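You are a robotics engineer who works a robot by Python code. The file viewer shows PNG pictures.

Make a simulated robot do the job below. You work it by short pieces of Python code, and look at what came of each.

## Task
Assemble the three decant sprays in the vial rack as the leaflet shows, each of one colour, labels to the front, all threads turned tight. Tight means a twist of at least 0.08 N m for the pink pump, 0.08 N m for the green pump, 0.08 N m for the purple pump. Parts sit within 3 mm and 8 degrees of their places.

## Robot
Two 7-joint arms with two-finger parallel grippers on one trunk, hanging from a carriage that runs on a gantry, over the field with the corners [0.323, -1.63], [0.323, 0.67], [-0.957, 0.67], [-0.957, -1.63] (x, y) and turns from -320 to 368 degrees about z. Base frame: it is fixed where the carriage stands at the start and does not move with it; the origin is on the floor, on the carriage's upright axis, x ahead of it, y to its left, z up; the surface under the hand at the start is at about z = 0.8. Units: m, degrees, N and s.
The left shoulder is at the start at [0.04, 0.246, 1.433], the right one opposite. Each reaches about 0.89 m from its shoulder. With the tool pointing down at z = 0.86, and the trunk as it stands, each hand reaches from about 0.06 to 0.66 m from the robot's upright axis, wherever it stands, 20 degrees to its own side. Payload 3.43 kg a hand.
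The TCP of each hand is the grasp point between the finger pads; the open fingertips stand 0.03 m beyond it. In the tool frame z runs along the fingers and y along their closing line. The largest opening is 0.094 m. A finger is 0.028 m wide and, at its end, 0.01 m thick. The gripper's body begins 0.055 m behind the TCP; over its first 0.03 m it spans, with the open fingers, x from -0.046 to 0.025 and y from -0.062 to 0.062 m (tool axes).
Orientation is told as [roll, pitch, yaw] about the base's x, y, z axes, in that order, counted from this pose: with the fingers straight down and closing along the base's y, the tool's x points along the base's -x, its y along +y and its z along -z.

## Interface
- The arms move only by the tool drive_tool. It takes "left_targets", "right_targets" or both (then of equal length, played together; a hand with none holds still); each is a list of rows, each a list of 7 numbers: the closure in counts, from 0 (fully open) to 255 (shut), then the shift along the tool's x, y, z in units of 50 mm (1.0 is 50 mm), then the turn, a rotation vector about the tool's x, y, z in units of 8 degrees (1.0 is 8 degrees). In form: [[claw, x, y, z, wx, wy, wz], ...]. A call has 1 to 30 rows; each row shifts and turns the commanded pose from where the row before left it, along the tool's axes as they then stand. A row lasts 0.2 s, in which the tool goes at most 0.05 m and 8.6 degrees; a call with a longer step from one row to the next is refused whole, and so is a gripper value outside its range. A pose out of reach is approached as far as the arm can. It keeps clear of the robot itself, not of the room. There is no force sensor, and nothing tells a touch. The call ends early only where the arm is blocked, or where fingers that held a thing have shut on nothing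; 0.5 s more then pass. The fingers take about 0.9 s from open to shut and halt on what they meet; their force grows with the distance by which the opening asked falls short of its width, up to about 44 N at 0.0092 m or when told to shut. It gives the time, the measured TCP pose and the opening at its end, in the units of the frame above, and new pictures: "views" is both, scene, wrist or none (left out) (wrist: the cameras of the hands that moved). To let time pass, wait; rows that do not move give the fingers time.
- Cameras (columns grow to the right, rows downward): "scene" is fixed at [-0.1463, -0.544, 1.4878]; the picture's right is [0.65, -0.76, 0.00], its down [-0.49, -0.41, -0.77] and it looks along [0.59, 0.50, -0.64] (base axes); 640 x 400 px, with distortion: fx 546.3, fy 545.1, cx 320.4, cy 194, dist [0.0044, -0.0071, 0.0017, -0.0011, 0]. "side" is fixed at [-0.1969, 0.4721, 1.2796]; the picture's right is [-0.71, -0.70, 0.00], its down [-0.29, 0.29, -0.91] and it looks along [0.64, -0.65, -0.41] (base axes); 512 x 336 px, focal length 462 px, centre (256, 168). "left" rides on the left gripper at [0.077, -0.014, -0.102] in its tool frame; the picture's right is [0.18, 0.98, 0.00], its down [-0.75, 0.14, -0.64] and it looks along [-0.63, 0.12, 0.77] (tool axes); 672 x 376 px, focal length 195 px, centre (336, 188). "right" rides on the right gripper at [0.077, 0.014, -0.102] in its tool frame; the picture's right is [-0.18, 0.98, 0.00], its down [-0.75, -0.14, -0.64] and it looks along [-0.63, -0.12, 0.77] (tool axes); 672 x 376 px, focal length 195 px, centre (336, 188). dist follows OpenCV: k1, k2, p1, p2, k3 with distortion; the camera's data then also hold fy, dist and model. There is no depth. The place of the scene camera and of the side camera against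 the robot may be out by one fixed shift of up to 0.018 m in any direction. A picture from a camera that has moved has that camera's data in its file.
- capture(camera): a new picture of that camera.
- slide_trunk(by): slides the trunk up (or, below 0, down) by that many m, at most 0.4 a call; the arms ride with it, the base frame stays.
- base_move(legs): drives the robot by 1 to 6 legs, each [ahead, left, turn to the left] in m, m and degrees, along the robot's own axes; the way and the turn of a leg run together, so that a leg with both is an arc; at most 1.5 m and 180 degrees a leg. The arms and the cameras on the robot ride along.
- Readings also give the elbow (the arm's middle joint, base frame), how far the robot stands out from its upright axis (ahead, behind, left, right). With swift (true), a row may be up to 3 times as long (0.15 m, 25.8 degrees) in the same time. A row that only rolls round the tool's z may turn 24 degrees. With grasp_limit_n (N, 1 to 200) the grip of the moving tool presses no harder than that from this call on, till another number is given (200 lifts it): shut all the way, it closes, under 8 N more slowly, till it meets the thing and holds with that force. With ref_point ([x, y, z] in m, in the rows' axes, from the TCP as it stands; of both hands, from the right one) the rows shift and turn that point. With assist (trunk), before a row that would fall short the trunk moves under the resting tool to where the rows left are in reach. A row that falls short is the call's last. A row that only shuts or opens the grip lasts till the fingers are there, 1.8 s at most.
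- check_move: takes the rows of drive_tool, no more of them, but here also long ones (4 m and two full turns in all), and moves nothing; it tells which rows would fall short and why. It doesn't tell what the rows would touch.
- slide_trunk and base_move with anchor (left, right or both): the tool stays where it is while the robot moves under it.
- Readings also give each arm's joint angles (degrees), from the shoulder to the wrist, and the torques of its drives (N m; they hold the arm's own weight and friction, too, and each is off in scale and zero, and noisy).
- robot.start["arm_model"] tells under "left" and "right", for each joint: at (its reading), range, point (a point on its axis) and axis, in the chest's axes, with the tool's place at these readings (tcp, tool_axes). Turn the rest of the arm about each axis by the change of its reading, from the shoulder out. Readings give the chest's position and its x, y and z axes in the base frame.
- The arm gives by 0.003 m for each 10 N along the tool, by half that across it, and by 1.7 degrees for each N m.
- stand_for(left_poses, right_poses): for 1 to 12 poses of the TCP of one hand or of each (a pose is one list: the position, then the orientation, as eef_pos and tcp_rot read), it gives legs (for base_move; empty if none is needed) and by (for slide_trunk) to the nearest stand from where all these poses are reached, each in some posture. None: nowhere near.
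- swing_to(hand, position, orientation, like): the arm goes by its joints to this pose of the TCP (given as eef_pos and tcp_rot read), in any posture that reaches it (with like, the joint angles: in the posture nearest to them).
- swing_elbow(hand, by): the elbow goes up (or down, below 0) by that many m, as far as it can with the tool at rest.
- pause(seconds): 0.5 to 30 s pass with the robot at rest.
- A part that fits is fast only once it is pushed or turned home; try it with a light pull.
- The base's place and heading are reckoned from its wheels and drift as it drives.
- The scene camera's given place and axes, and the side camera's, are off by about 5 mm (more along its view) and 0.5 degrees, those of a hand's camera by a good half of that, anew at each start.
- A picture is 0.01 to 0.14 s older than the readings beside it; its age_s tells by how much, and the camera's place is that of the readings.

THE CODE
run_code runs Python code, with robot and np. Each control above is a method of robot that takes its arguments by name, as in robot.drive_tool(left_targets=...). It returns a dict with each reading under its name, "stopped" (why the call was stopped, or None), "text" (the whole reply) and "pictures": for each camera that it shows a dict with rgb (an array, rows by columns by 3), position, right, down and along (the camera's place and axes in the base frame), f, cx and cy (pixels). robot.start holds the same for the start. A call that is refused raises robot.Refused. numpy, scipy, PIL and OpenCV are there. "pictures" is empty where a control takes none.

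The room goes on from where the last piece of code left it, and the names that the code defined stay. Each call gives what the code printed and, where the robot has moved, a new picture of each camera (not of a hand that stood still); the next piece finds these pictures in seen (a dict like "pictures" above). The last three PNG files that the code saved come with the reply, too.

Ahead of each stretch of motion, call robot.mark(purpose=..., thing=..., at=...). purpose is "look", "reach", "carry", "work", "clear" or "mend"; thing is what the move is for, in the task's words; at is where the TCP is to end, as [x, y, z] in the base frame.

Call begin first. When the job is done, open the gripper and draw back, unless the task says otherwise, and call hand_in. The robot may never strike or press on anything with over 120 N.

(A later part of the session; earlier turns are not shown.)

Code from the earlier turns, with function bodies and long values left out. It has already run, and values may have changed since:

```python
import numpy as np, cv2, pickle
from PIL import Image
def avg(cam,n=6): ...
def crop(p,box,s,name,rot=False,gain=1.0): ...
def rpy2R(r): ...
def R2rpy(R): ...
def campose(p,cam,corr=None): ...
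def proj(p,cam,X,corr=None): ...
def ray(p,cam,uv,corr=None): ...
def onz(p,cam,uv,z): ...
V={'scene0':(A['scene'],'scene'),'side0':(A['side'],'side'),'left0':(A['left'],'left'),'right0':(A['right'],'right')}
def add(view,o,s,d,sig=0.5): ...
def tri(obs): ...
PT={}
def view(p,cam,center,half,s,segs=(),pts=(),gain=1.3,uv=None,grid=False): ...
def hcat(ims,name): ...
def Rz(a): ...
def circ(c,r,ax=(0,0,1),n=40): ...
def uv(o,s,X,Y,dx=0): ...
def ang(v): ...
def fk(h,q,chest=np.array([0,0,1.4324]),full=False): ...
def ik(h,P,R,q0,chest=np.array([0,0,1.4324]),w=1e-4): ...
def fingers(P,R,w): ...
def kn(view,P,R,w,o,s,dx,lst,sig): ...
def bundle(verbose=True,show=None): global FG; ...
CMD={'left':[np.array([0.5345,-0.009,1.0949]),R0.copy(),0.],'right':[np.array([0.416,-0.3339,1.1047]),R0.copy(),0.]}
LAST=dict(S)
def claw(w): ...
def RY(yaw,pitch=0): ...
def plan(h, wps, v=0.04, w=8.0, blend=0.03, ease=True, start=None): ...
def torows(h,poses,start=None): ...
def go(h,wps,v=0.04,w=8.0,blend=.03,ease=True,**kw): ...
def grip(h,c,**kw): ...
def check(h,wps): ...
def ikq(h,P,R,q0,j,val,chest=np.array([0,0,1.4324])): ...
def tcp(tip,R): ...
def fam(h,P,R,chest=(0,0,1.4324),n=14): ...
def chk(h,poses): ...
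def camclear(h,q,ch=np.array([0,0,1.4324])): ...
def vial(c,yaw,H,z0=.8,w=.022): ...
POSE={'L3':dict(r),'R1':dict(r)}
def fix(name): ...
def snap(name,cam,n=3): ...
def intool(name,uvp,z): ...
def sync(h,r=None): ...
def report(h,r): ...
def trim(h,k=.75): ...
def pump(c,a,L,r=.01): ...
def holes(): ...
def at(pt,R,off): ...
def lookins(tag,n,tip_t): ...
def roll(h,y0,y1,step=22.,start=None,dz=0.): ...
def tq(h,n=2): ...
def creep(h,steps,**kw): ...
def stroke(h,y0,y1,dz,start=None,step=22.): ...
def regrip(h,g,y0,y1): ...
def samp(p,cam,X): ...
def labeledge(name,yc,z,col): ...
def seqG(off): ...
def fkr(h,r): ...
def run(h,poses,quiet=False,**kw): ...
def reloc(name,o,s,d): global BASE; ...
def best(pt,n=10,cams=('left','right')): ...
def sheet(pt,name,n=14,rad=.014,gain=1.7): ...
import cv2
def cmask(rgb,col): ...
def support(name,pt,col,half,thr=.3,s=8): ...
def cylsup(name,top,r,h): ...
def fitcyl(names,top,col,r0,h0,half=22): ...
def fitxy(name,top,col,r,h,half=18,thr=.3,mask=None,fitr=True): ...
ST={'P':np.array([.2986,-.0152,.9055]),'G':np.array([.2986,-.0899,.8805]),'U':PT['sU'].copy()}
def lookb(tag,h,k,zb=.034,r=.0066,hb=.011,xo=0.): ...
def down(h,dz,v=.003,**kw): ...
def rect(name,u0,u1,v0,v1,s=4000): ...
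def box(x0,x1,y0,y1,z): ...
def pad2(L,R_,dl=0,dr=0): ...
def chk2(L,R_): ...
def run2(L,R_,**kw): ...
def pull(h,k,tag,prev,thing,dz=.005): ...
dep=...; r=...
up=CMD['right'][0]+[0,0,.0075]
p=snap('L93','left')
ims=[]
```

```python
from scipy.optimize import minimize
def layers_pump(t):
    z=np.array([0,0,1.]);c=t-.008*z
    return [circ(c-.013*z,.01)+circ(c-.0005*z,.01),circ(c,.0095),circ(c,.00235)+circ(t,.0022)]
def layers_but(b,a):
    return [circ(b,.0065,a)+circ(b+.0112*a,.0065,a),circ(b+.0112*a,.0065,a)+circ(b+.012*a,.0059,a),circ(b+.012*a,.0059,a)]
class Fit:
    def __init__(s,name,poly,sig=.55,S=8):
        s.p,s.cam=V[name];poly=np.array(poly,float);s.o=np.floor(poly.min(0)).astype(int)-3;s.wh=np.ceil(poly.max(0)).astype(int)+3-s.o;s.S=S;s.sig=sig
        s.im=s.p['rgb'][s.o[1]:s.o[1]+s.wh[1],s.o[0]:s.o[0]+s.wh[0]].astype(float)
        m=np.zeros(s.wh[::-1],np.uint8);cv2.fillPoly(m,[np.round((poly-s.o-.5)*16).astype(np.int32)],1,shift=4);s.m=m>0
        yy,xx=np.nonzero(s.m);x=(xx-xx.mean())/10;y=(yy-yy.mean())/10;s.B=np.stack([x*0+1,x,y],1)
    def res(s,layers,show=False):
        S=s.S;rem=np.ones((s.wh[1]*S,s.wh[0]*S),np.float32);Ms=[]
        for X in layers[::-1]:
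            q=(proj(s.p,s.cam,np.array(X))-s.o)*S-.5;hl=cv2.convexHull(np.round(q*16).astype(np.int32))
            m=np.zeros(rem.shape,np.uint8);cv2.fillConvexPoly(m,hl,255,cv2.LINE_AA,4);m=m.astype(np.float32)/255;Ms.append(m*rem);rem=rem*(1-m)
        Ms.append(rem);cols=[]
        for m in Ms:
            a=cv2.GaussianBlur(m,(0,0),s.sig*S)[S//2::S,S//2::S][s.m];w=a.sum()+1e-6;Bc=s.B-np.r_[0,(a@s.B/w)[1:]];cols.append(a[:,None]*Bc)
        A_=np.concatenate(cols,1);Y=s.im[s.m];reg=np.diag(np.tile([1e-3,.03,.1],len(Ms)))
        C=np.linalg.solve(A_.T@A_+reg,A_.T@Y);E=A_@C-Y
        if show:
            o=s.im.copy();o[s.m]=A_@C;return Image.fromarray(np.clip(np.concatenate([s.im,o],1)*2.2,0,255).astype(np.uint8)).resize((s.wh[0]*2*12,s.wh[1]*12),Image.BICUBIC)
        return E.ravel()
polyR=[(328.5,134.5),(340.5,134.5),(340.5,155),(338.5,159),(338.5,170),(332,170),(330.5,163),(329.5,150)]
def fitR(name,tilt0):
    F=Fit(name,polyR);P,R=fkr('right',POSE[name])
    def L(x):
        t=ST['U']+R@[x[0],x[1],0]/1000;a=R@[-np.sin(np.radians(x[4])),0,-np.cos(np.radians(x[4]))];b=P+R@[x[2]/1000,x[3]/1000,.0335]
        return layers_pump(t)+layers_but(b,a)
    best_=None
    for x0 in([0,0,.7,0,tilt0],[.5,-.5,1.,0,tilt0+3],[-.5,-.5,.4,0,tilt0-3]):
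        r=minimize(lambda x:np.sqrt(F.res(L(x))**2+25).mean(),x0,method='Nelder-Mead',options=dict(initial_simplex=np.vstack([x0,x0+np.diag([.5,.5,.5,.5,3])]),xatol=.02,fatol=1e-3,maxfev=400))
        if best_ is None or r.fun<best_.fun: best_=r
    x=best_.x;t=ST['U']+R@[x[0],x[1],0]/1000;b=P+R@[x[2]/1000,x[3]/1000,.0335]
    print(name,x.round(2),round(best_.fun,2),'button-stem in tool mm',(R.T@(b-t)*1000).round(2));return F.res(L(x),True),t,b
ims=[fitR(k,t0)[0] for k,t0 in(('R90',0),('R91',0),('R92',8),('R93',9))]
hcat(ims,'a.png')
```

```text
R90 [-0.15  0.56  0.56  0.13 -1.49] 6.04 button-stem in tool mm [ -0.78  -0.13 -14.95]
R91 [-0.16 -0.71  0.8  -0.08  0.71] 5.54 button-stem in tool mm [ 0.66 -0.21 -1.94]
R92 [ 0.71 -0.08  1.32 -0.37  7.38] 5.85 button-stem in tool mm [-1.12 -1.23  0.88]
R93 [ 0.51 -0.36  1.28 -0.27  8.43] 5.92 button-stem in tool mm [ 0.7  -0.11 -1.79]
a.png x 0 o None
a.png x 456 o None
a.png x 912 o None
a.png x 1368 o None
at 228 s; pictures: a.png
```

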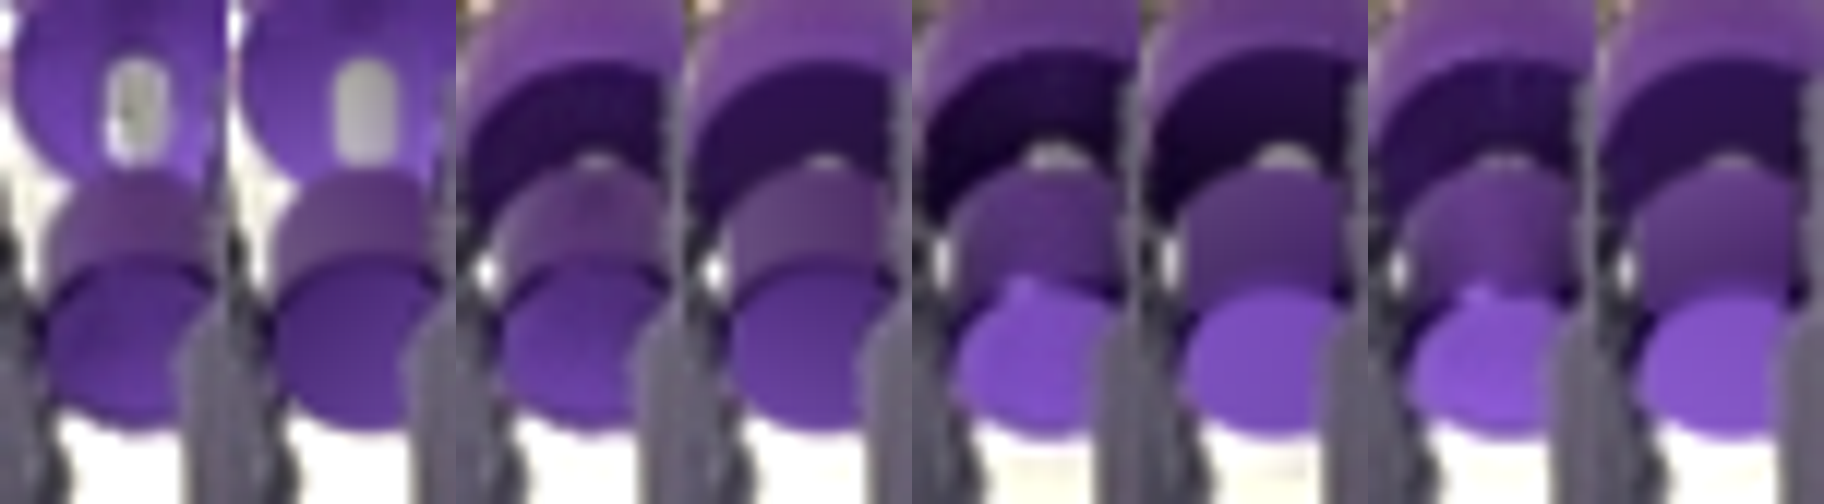

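```python
def fitL(name,tilt,shift=(0,0)):
    poly=np.array([(45,150),(130,70),(220,65),(275,105),(330,130),(385,165),(400,215),(395,250),(370,258),(260,220),(140,168),(75,190)])/9+[512,92]+shift
    F=Fit(name,poly);P,R=fkr('right',POSE[name])
    def L(x):
        t=ST['U']+R@[x[0],x[1],0]/1000;a=R@[-np.sin(np.radians(x[4])),0,-np.cos(np.radians(x[4]))];b=P+R@[x[2]/1000,x[3]/1000,.0335]
        return layers_pump(t)+layers_but(b,a)
    best_=None
    for x0 in([0,0,.7,0,tilt],[.7,-.5,1.3,-.5,tilt],[-.7,.5,0,.5,tilt],[.7,.7,1.3,.7,tilt]):
        r=minimize(lambda x:np.sqrt(F.res(L(x))**2+25).mean()+.01*(x[4]-tilt)**2,x0,method='Nelder-Mead',options=dict(initial_simplex=np.vstack([x0,x0+np.diag([.5,.5,.5,.5,3])]),xatol=.02,fatol=1e-3,maxfev=400))
        if best_ is None or r.fun<best_.fun: best_=r
    x=best_.x;t=ST['U']+R@[x[0],x[1],0]/1000;b=P+R@[x[2]/1000,x[3]/1000,.0335]
    print(name,x.round(2),round(best_.fun,2),'button-stem in tool mm',(R.T@(b-t)*1000).round(2));return F.res(L(x),True),t,b
def rel(fits):
    M=np.zeros((3,3));y=np.zeros(3)
    for name,t,b in fits:
        v=b-campose(*V[name],None)[0];v/=np.linalg.norm(v);Q=np.eye(3)-np.outer(v,v);M+=Q;y+=Q@(b-t)
    return np.linalg.solve(M,y)
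ims=[]
for tag,t0,sh in(('91',0,(0,0)),('92',7.5,(-2,-2)),('93',8.5,(0,0))):
    im,t,b=fitL('L'+tag,t0,sh);ims.append(im);_,t2,b2=fitR('R'+tag,t0)
    e=rel([('L'+tag,t,b),('R'+tag,t2,b2)]);print(tag,'3D base mm',(e*1000).round(2),'tool',(RY(63).T@e*1000).round(2))
o=Image.new('RGB',(ims[0].width,sum(i.height for i in ims)));y=0
for i in ims: o.paste(i,(0,y));y+=i.height
o.save('a.png')
```

```text
L91 [ 1.05  0.55 -2.16  1.51 -0.18] 6.5 button-stem in tool mm [-3.5   0.12 -1.94]
R91 [-0.16 -0.71  0.8  -0.08  0.71] 5.54 button-stem in tool mm [ 0.66 -0.21 -1.94]
91 3D base mm [ 0.96  0.46 -0.67] tool [-0.84 -0.64  0.67]
L92 [ 0.97  0.74 -0.49  0.36  7.19] 6.66 button-stem in tool mm [-3.18 -1.31  0.88]
R92 [ 0.71 -0.05  1.32 -0.35  7.48] 5.85 button-stem in tool mm [-1.11 -1.23  0.88]
92 3D base mm [ 2.25  0.97 -2.16] tool [-1.88 -1.57  2.16]
L93 [2.17 0.07 0.84 0.02 8.84] 6.7 button-stem in tool mm [-1.4  -0.26 -1.79]
R93 [ 0.49 -0.4   1.25 -0.24  8.2 ] 5.92 button-stem in tool mm [ 0.69 -0.05 -1.79]
93 3D base mm [ 0.43 -0.12  0.51] tool [-0.09 -0.44 -0.51]
at 228 s; pictures: a.png
```

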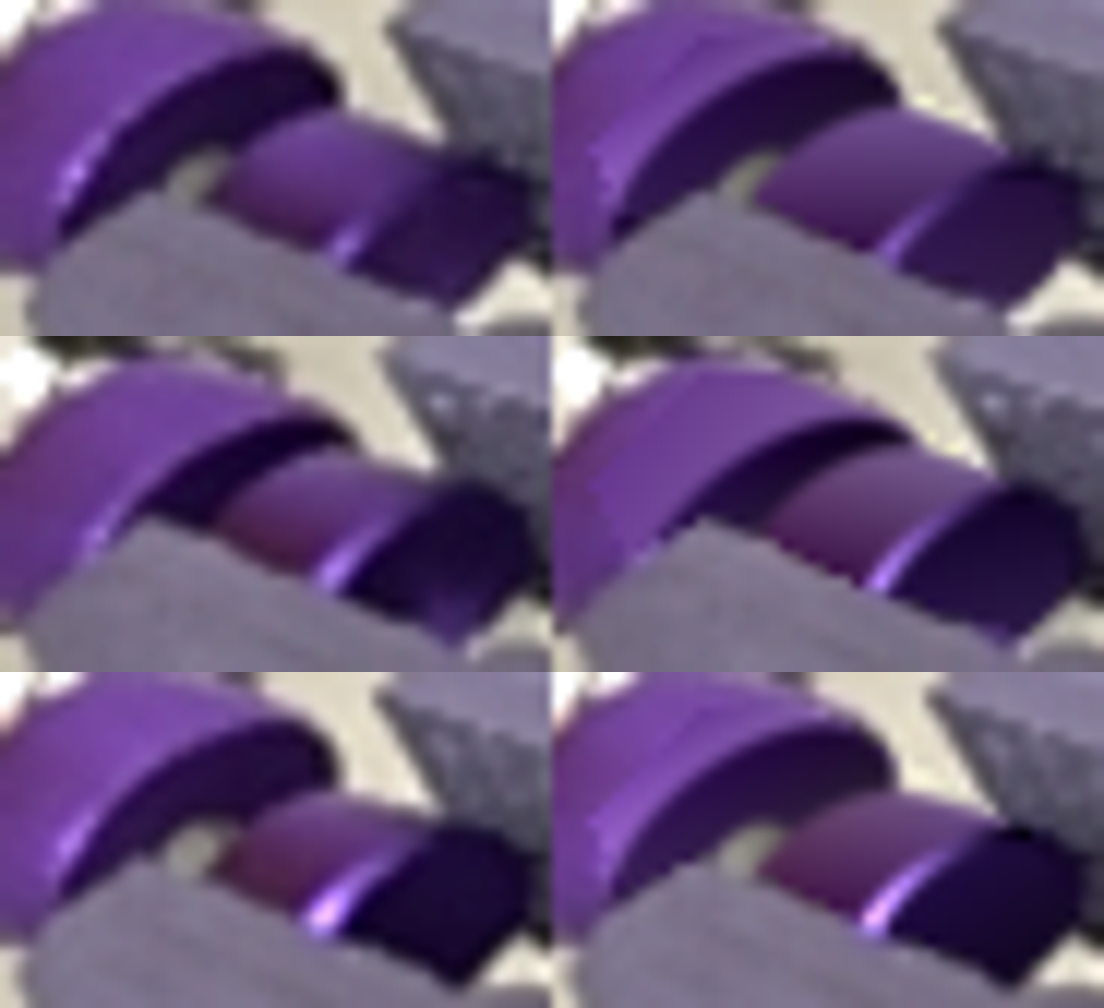

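```python
ob=np.array([.0012,0,.0335]);p0,R_,c_=CMD['right'];b0=p0+R_@ob
R1=RY(63,-4);R2=RY(63,-8.5)
ps=[(at(b0+[0,0,.0025],R1,ob),R1,255),(at(b0+[0,0,.003],R2,ob),R2,255)]
robot.mark(purpose='mend',thing='purple button',at=ps[-1][0].tolist())
run('right',ps)
def meas(tag,sh=(0,0),tilt=8.5):
    snap('R'+tag,'right',5);snap('L'+tag,'left',5);s=snap('S'+tag,'scene');d=snap('D'+tag,'side')
    i2,t2,b2=fitR('R'+tag,tilt)
    P,R=fkr('right',LAST);sh=proj(*V['L'+tag],P+R@ob)[0]-proj(*V['L93'],ST['U']+[0,0,.0018])[0]
    i1,t,b=fitL('L'+tag,tilt,sh*.6)
    e=rel([('L'+tag,t,b),('R'+tag,t2,b2)]);print(tag,'right only base',((b2-t2)*1000).round(2),'3D base mm',(e*1000).round(2),'tool',(RY(63).T@e*1000).round(2))
    hcat([i2,i1],'a.png')
    t=ST['U'];b=P+R@ob;sg=[circ(t,.0024),circ(t-[0,0,.008],.01),circ(b,.0065),circ(b+[0,0,.012],.0065)]+fingers(P,R,LAST['right_gripper_width'])
    hcat([view(s,'scene',t+[0,0,.003],(14,20),18,sg,gain=1.7),view(d,'side',t+[0,0,.003],(14,20),18,sg,gain=1.7)],'b.png')
    return e
e=meas('94')
```

```text
right t 229.0 stop None fk [ 0.2973 -0.1686  0.9308] err [ 1.   0.2 -0.6] read-fk [ 0.6 -0.2  0.5] rot [ 0.2 -8.6 62.9] erot [ 0.16  0.15 -0.07] w 0.0123 
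   q [64.9, 44.6, -115.3, 115.4, -45.9, -33.3, 86.1] tq [11.45, 1.7, 6.33, 5.3, 0.4, 0.19, -0.02] chest z 1.4533
R94 [-0.07  0.2   1.27 -0.28  9.09] 5.85 button-stem in tool mm [-0.3  -1.02 -4.42]
L94 [0.81 0.8  0.38 0.58 9.39] 6.57 button-stem in tool mm [-2.08 -0.76 -4.42]
94 right only base [ 0.75 -0.79  4.41] 3D base mm [ 1.14 -0.28  3.6 ] tool [-0.27 -1.14 -3.6 ]
a.png x 0 o None
a.png x 456 o None
b.png x 0 o (296, 219)
b.png x 504 o (292, 158)
at 229 s; pictures: scene, right, side, a.png, b.png
```

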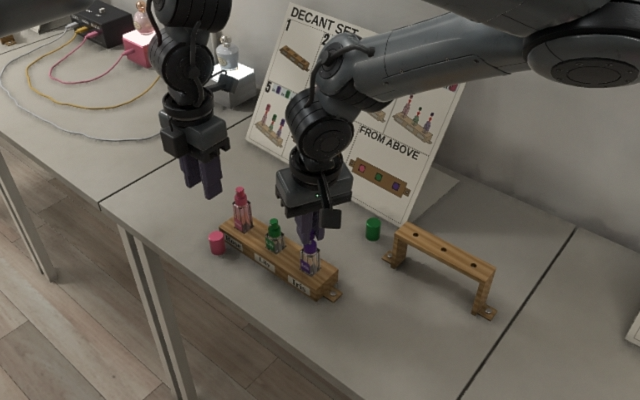

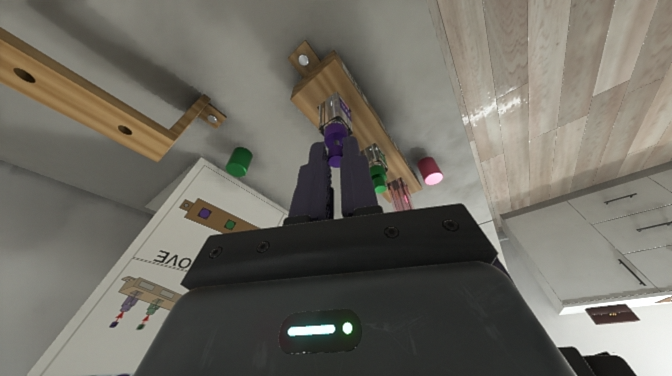

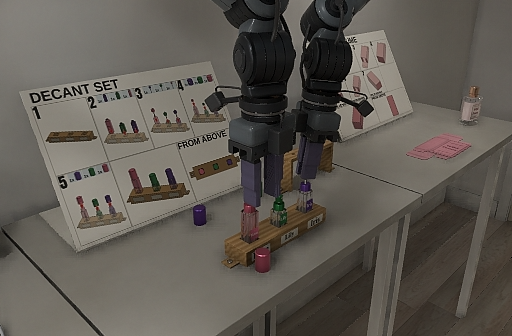

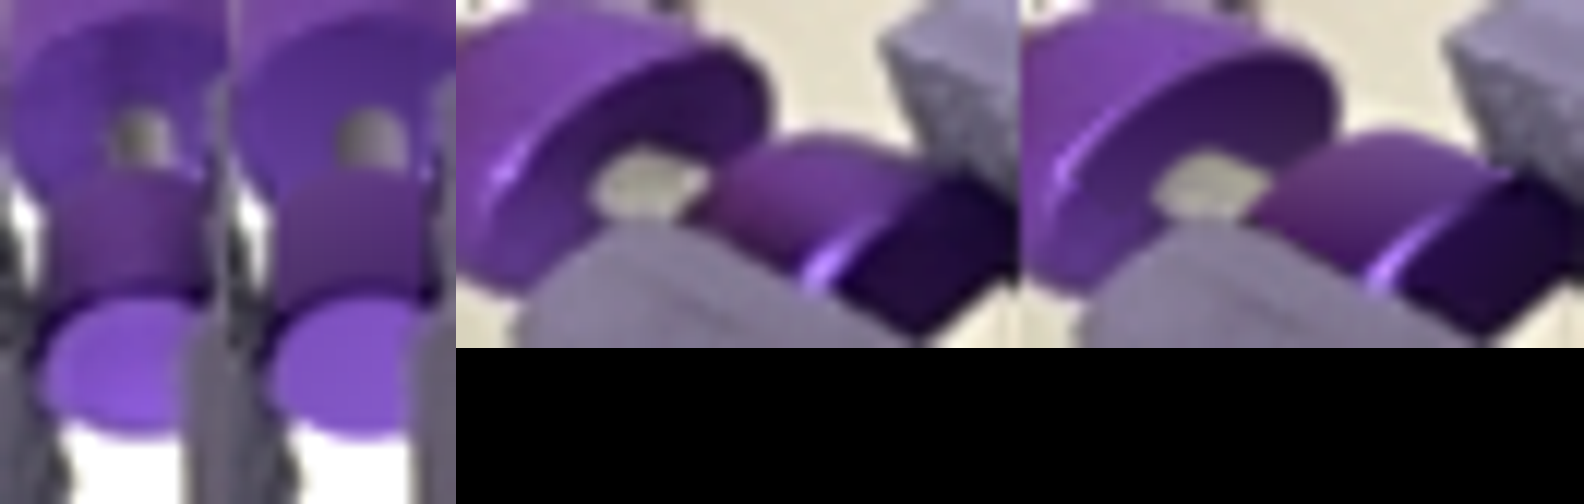

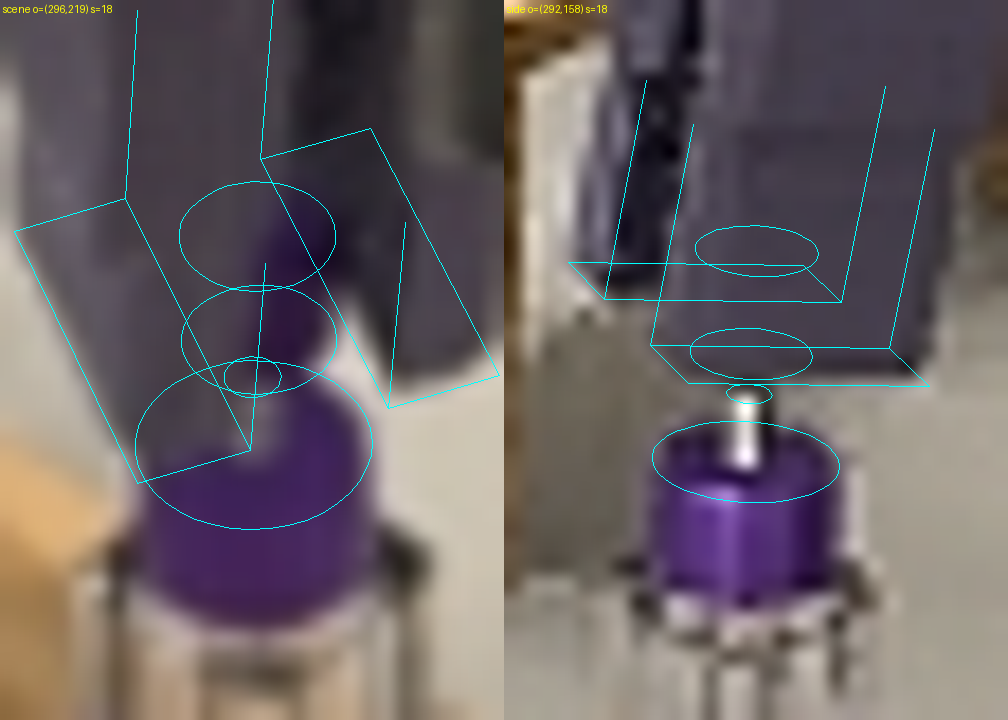

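```python
pe=CMD['right'][0]+[-.0009,.0004,-.0026]
robot.mark(purpose='mend',thing='purple button',at=pe.tolist())
go('right',[(pe,None,None)],v=.0014,ease=False)
e=meas('95')
```

```text
right t 229.6 stop None fk [ 0.2961 -0.1674  0.929 ] err [0.7 1.  0.2] read-fk [ 0.5 -0.3 -0.2] rot [ 0.3 -8.6 62.9] erot [ 0.21  0.23 -0.06] w 0.0123 
   q [64.6, 44.4, -115.3, 115.2, -45.7, -33.4, 86.0] tq [11.7, 1.19, 6.33, 4.93, 0.35, 0.1, 0.02] chest z 1.4533
R95 [-0.33 -0.23  1.21 -0.22  8.73] 5.83 button-stem in tool mm [-0.39  1.16 -2.53]
L95 [ 0.98  0.7  -0.11  0.59  8.  ] 6.73 button-stem in tool mm [-3.02  1.03 -2.53]
95 right only base [-1.02  0.54  2.56] 3D base mm [-0.21  1.24  1.38] tool [-1.01  0.75 -1.38]
a.png x 0 o None
a.png x 456 o None
b.png x 0 o (296, 219)
b.png x 504 o (292, 158)
at 230 s; pictures: scene, side, a.png, b.png
```

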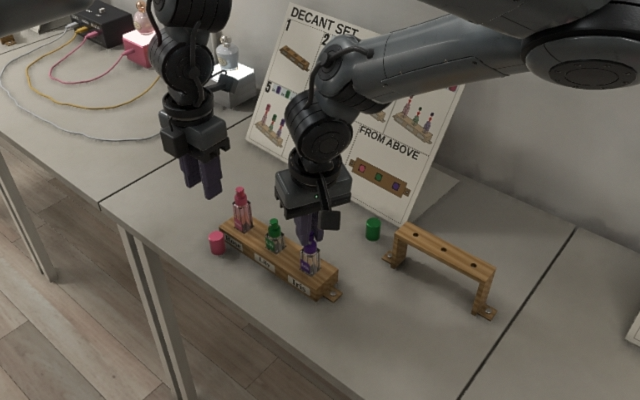

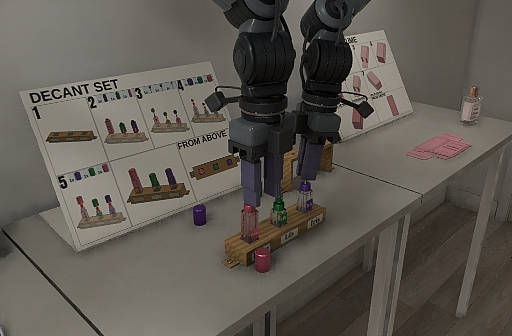

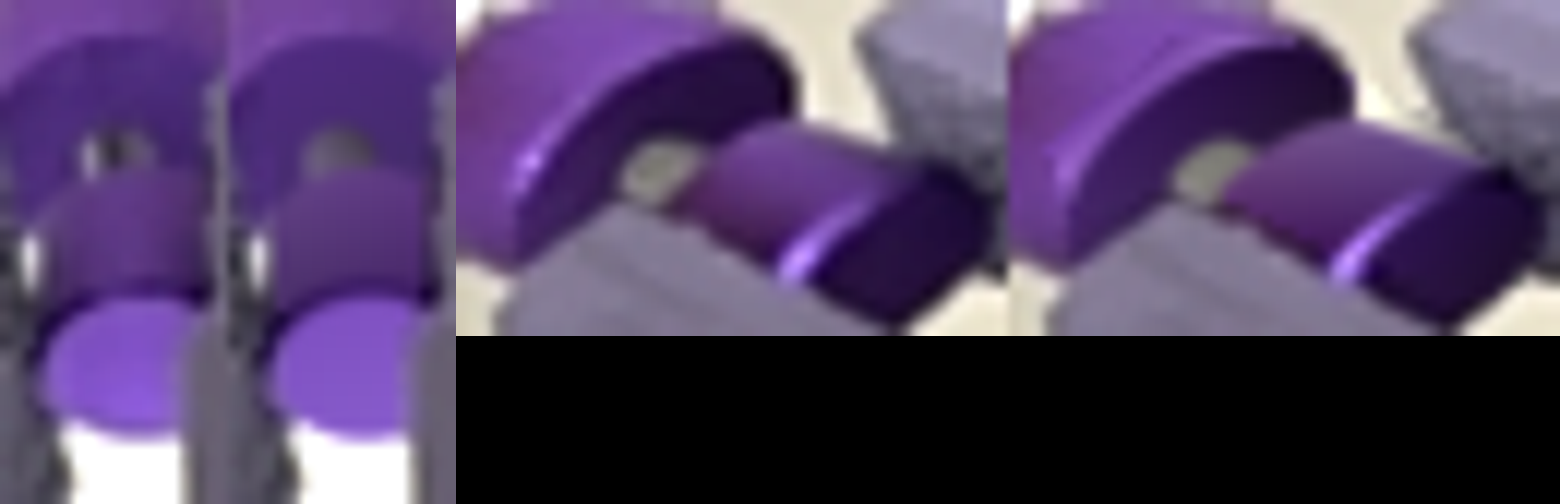

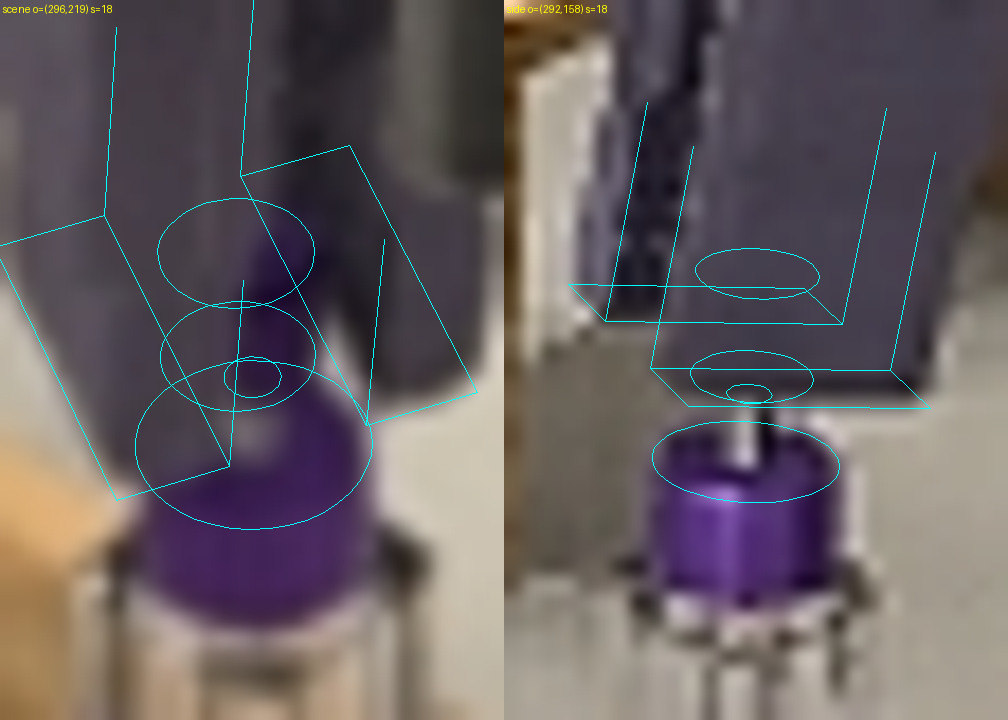

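```python
p0,R_,c_=CMD['right'];pe=p0+[.00055,-.0005,-.004]
robot.mark(purpose='work',thing='purple button',at=pe.tolist())
run('right',[(p0+[.00055,-.0005,-.0007],R_,255),(p0+[.00055,-.0005,-.0018],R_,255),(p0+[.00055,-.0005,-.0029],R_,255),(pe,R_,255)])
e=meas('96')
```

```text
right t 230.8 stop None fk [ 0.296  -0.1685  0.9245] err [ 0.1  0.5 -0.2] read-fk [ 0.7 -0.   0.4] rot [ 0.3 -8.5 62.9] erot [ 0.13  0.27 -0.06] w 0.0123 
   q [64.1, 44.3, -115.4, 114.5, -45.1, -33.4, 85.3] tq [12.24, 2.2, 6.53, 5.51, 0.18, 0.15, 0.06] chest z 1.4533
R96 [-0.1   0.35  1.36 -0.3   9.46] 5.62 button-stem in tool mm [1.24 0.07 1.71]
L96 [1.12 0.7  0.15 0.01 9.22] 7.28 button-stem in tool mm [-1.19  0.03  1.71]
96 right only base [-0.51 -0.83 -1.88] 3D base mm [ 0.2  -0.16 -3.  ] tool [ 0.05 -0.25  3.  ]
a.png x 0 o None
a.png x 456 o None
b.png x 0 o (296, 219)
b.png x 504 o (292, 158)
at 231 s; pictures: scene, right, side, a.png, b.png
```

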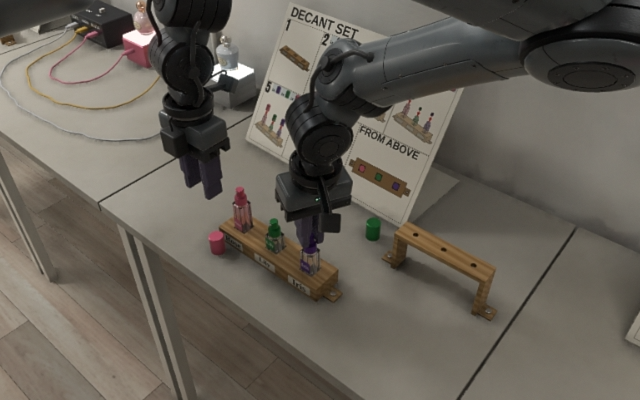

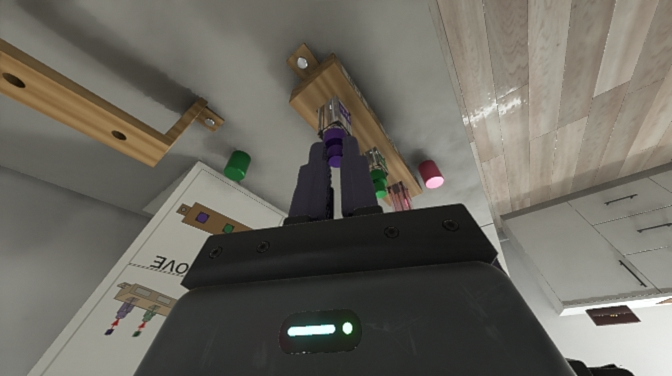

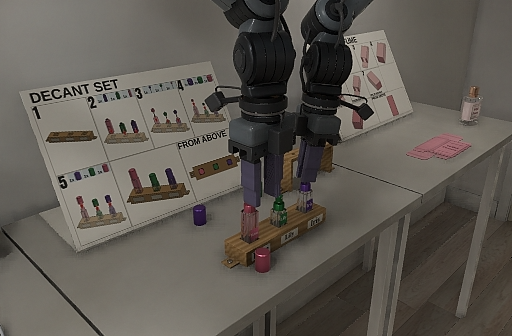

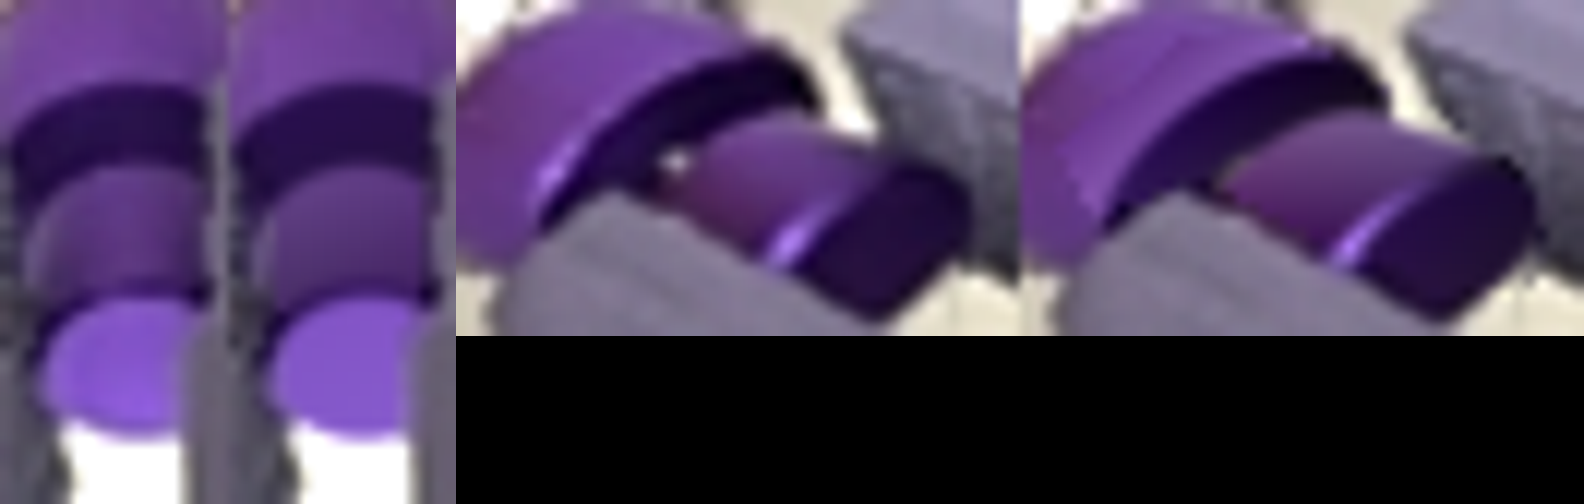

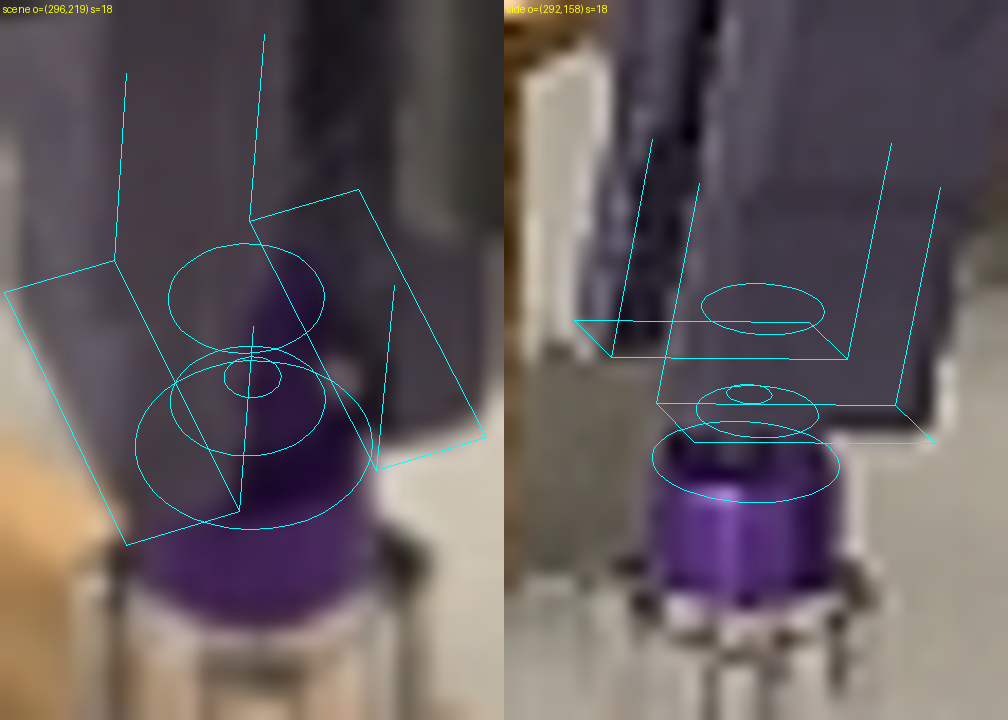

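```python
p0,R_,c_=CMD['right'];pe=p0+[-.0007,-.0005,-.0085]
robot.mark(purpose='work',thing='purple button',at=pe.tolist())
r=run('right',[(p0+[0,0,-.0025],R_,255),(p0+[-.0003,-.0002,-.0055],R_,255),(pe,R_,255)])
P,R=fkr('right',r);dep=ST['U'][2]-(P+R@ob)[2];print('depth',dep)
e=meas('97')
if dep>.0038:
    up=np.array([p0[0],p0[1],P[2]+.005])
    robot.mark(purpose='work',thing='purple button',at=up.tolist())
    go('right',[(up,None,None)],v=.004,ease=False)
    s2=snap('S98','scene');d2=snap('D98','side');snap('R98','right');snap('L98','left')
    t=ST['U'];sg=[circ(t-[0,0,.021],.01),circ(t+[0,0,.007],.0066)]
    hcat([view(x,'scene',t-[0,0,.012],(14,26),14,sg,gain=1.7) for x in (V['S97'][0],s2)]+[view(x,'side',t-[0,0,.012],(14,26),14,sg,gain=1.7) for x in (V['D97'][0],d2)],'b.png')
    hcat([view(V[k][0],'left',None,(36,24),8,gain=2.,uv=(535,110)) for k in('L97','L98')]+[view(V[k][0],'right',None,(12,18),10,gain=2.4,uv=(337,153)) for k in('R97','R98')],'c.png')
```

```text
right t 231.7 stop None fk [ 0.2969 -0.1682  0.9214] err [1.6 1.3 5.2] read-fk [0.2 0.3 1.2] rot [ 0.3 -8.9 62.9] erot [ 0.48  0.04 -0.02] w 0.0123 
   q [63.6, 44.4, -115.4, 114.0, -44.0, -33.4, 84.2] tq [8.23, 2.54, 3.35, 1.72, -0.08, -0.25, -0.01] chest z 1.4536
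depth 0.004917802606488331
R97 [-0.83  0.04  1.17 -0.47  9.34] 5.7 button-stem in tool mm [ 1.38 -0.46  4.89]
L97 [ 1.59  0.03  1.5  -0.11  9.59] 7.04 button-stem in tool mm [-0.7  -0.09  4.89]
97 right only base [ 0.12 -0.74 -5.04] 3D base mm [ 0.55 -0.11 -6.02] tool [-0.15 -0.54  6.02]
a.png x 0 o None
a.png x 456 o None
b.png x 0 o (296, 219)
b.png x 504 o (292, 158)
right t 232.6 stop None fk [ 0.2955 -0.1695  0.9255] err [-0.5 -0.5 -0.9] read-fk [2.2 1.2 1.3] rot [ 0.2 -8.6 62.9] erot [ 0.16  0.19 -0.08] w 0.0123 
   q [63.9, 44.7, -115.1, 114.8, -45.2, -33.6, 85.1] tq [11.68, 2.06, 6.64, 5.03, 0.13, 0.33, -0.04] chest z 1.4532
b.png x 0 o (296, 220)
b.png x 392 o (296, 220)
b.png x 784 o (291, 160)
b.png x 1176 o (291, 160)
c.png x 0 o (499, 86)
c.png x 576 o (499, 86)
c.png x 1152 o (325, 135)
c.png x 1392 o (325, 135)
at 233 s; pictures: scene, side, a.png, b.png, c.png
```

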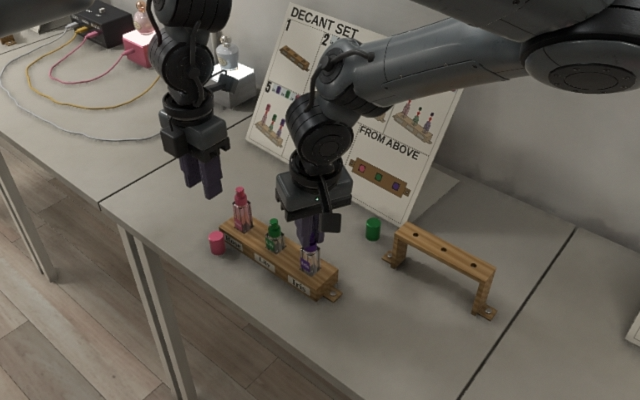

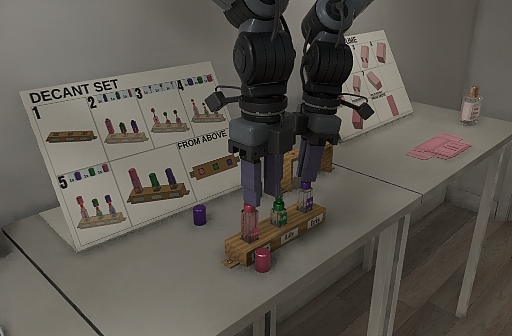

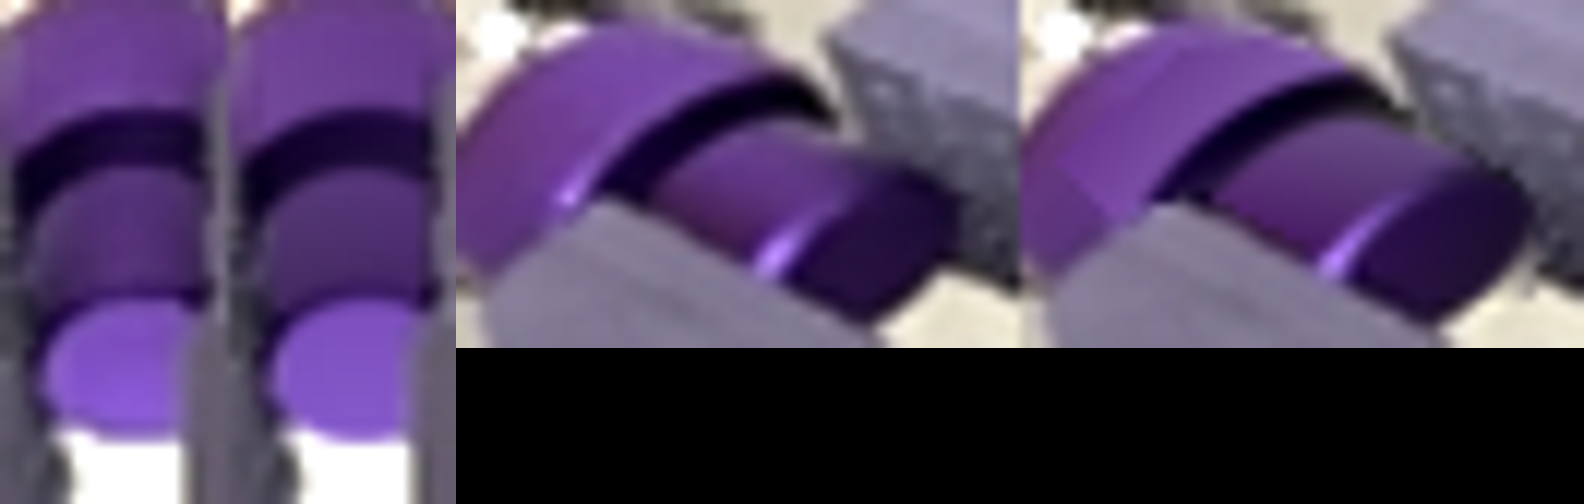

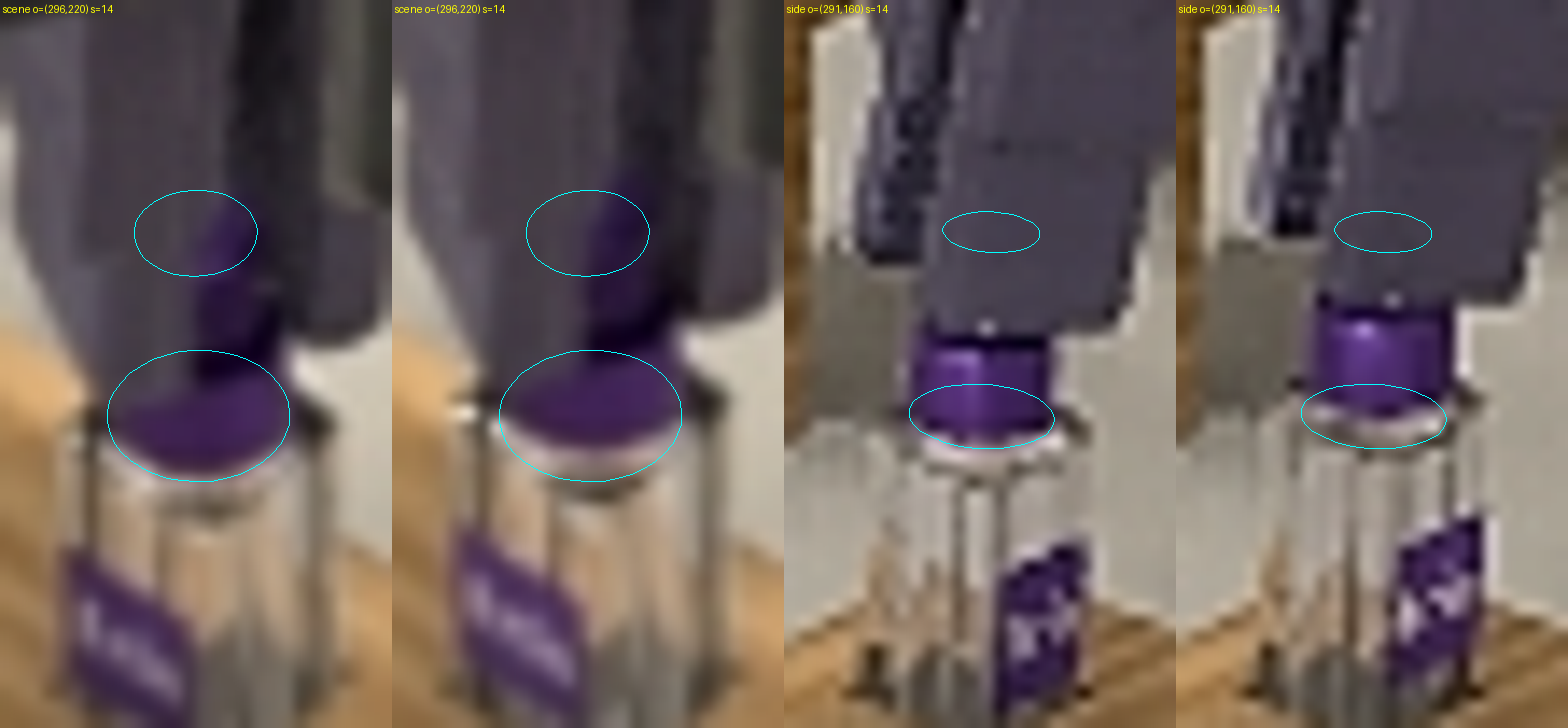

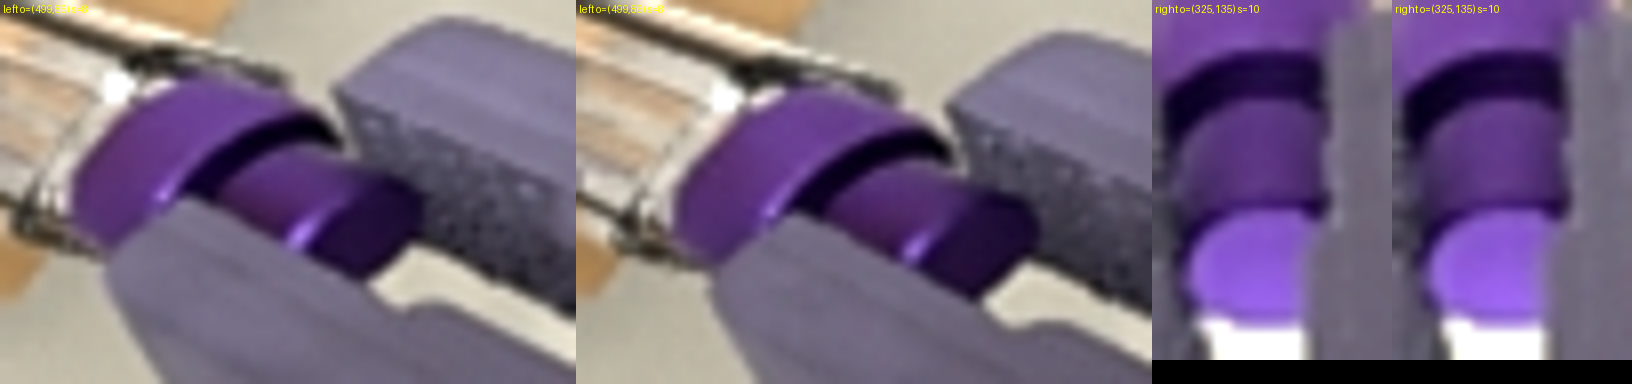

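```python
CP={}
for k,names in(('capP',['L90','L97','R90','R96','R81','R73','R75']),('capG',['R90','R96','R81','R75','L84','R74']),('capU',['L86','L88','R76','R77','R71'])):
    x,dv=fitcyl(names,PT[k],k[-1],.012,.032,half=32 if k!='capP' else 24);CP[k]=x
    print({a:(v*1000).round(1).tolist() for a,v in dv.items()})
ims=[]
for k,nm in(('capP','L97'),('capG','R96'),('capU','R77')):
    x=CP[k];ims.append(view(V[nm][0],V[nm][1],x[:3]-[0,0,.016],(34,34),7,[circ(x[:3],x[3]),circ(x[:3]-[0,0,x[4]],x[3])],gain=1.6))
hcat(ims,'a.png')
```

```text
top [0.2503 0.0012 0.8282] r,h [0.0134 0.0256] rms 0.97
{'L90': [0.2, -0.1, 0.2], 'L97': [-0.7, 0.0, 0.2], 'R90': [-0.2, 0.0, -2.7], 'R96': [0.1, -0.0, -2.4], 'R81': [-0.3, 0.6, 0.0], 'R73': [0.1, -0.0, 1.9], 'R75': [1.3, -0.5, 0.1]}
top [ 0.4455 -0.1817  0.8333] r,h [0.0121 0.0326] rms 0.28
{'R90': [0.1, 0.5, 0.0], 'R96': [-0.0, -0.1, -0.2], 'R81': [-0.6, -0.4, -0.3], 'R75': [0.3, -0.4, 0.6], 'L84': [0.2, 0.9, -0.5], 'R74': [-0.2, -0.1, 0.6]}
top [ 0.4437 -0.0189  0.832 ] r,h [0.012  0.0335] rms 0.33
{'L86': [0.2, -0.0, -0.2], 'L88': [0.0, 0.4, -0.6], 'R76': [0.4, -0.2, 1.0], 'R77': [-0.1, -0.1, 1.1], 'R71': [-0.7, -0.0, -0.4]}
a.png x 0 o (305, 72)
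a.png x 476 o (204, 132)
a.png x 952 o (168, 153)
at 233 s; pictures: a.png
```

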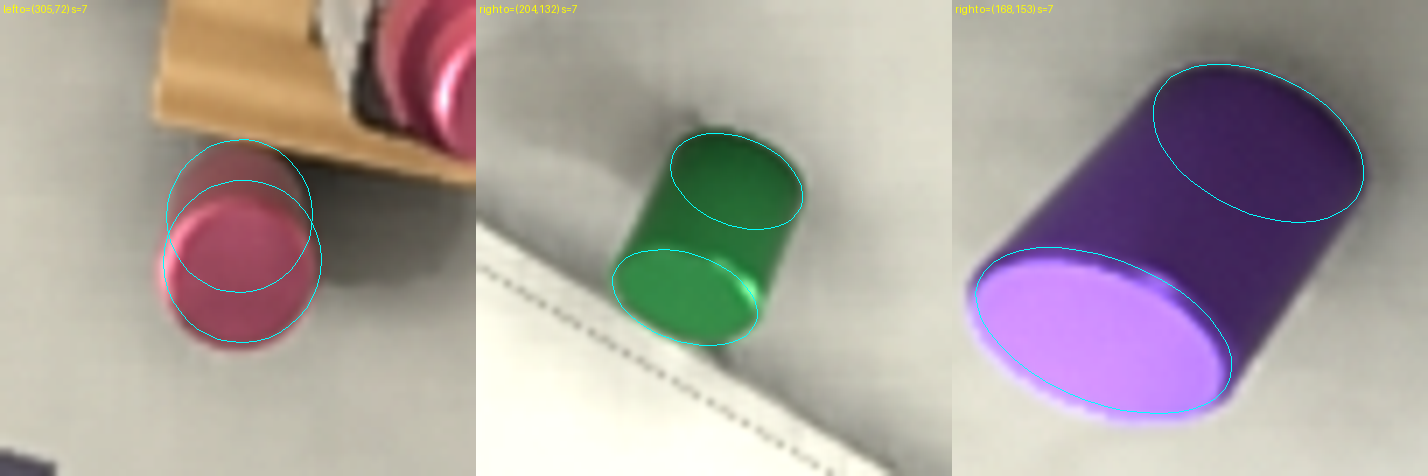

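```python
pe=CMD['right'][0]-[0,0,.0048]
robot.mark(purpose='carry',thing='purple vial',at=pe.tolist())
run('right',plan('right',[(pe,None,None)],v=.003,ease=False))
robot.mark(purpose='clear',thing='purple button',at=pe.tolist())
grip('right',claw(.028))
gP=np.array([.2499,.0016,.8435]);gG=np.array([.4457,-.1814,.8435])
PR=plan('right',[(pe+[0,0,.026],None,None),([gG[0],gG[1],.905],RY(46),claw(.038)),(gG,None,None)],v=.03,blend=.015)
PL=plan('left',[(gP+[0,0,.06],None,claw(.038)),(gP,None,None)],v=.018,blend=.02)
L_,R_=pad2(PL,PR,dl=max(0,len(PR)-len(PL)))
if chk2(L_,R_):
    robot.mark(purpose='reach',thing='pink cap and green cap',at=gP.tolist())
    run2(L_,R_)
    pl=snap('L99','left');pr=snap('R99','right');s=snap('S99','scene');d=snap('D99','side')
    ims=[]
    for h,p in(('left',pl),('right',pr)):
        P,R=fkr(h,LAST);b=P+R@[0,0,P[2]-.8];sg=[circ(b,.012),circ(b+[0,0,.033],.012)]+fingers(P,R,LAST[h+'_gripper_width'])
        ims.append(view(p,h,b+[0,0,.016],(50,40),7,sg,gain=1.6))
    hcat(ims,'a.png')
```

```text
right t 233.3 stop None fk [ 0.2968 -0.1687  0.9213] err [ 0.8  0.2 -0.3] read-fk [0.5 0.8 1.2] rot [ 0.3 -8.5 62.9] erot [ 0.17  0.23 -0.09] w 0.0123 
   q [63.5, 44.3, -115.1, 113.9, -44.7, -33.4, 84.6] tq [10.96, 1.44, 6.39, 4.21, 0.17, 0.15, 0.04] chest z 1.4533
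right t 234.3 stop None fk [ 0.2957 -0.1696  0.9215] err [-0.3 -0.7 -0.1] read-fk [1.3 0.7 0.6] rot [ 0.3 -8.5 62.9] erot [ 0.17  0.23 -0.08] w 0.0284 
   q [63.5, 44.5, -115.2, 114.1, -44.6, -33.5, 84.5] tq [12.21, 1.27, 6.78, 4.65, 0.21, 0.21, 0.06] chest z 1.4533
9 every row is in reach
left t 236.6 stop None fk [0.2493 0.001  0.8443] err [-0.6 -0.6  0.8] read-fk [ 1.   1.2 -0.1] rot [  0.1   0.1 180. ] erot [-0.1  -0.13 -0.05] w 0.0372 
   q [61.4, 0.8, -127.5, 88.2, -51.2, -27.6, -2.8] tq [14.78, -3.31, 7.69, 4.83, 0.07, -0.54, 0.08] chest z 1.4532
right t 236.6 stop None fk [ 0.4466 -0.1823  0.8434] err [ 0.9 -0.9 -0.1] read-fk [-0.7  0.8  0.5] rot [-0.1 -0.  45.9] erot [-0.03 -0.04 -0.1 ] w 0.0371 
   q [61.6, 24.7, -111.2, 70.5, -50.4, -13.9, 90.1] tq [16.48, 0.57, 7.07, 2.41, 0.12, 0.08, 0.06] chest z 1.4532
a.png x 0 o (284, 119)
a.png x 700 o (287, 117)
at 237 s; pictures: scene, right, left, side, a.png
```

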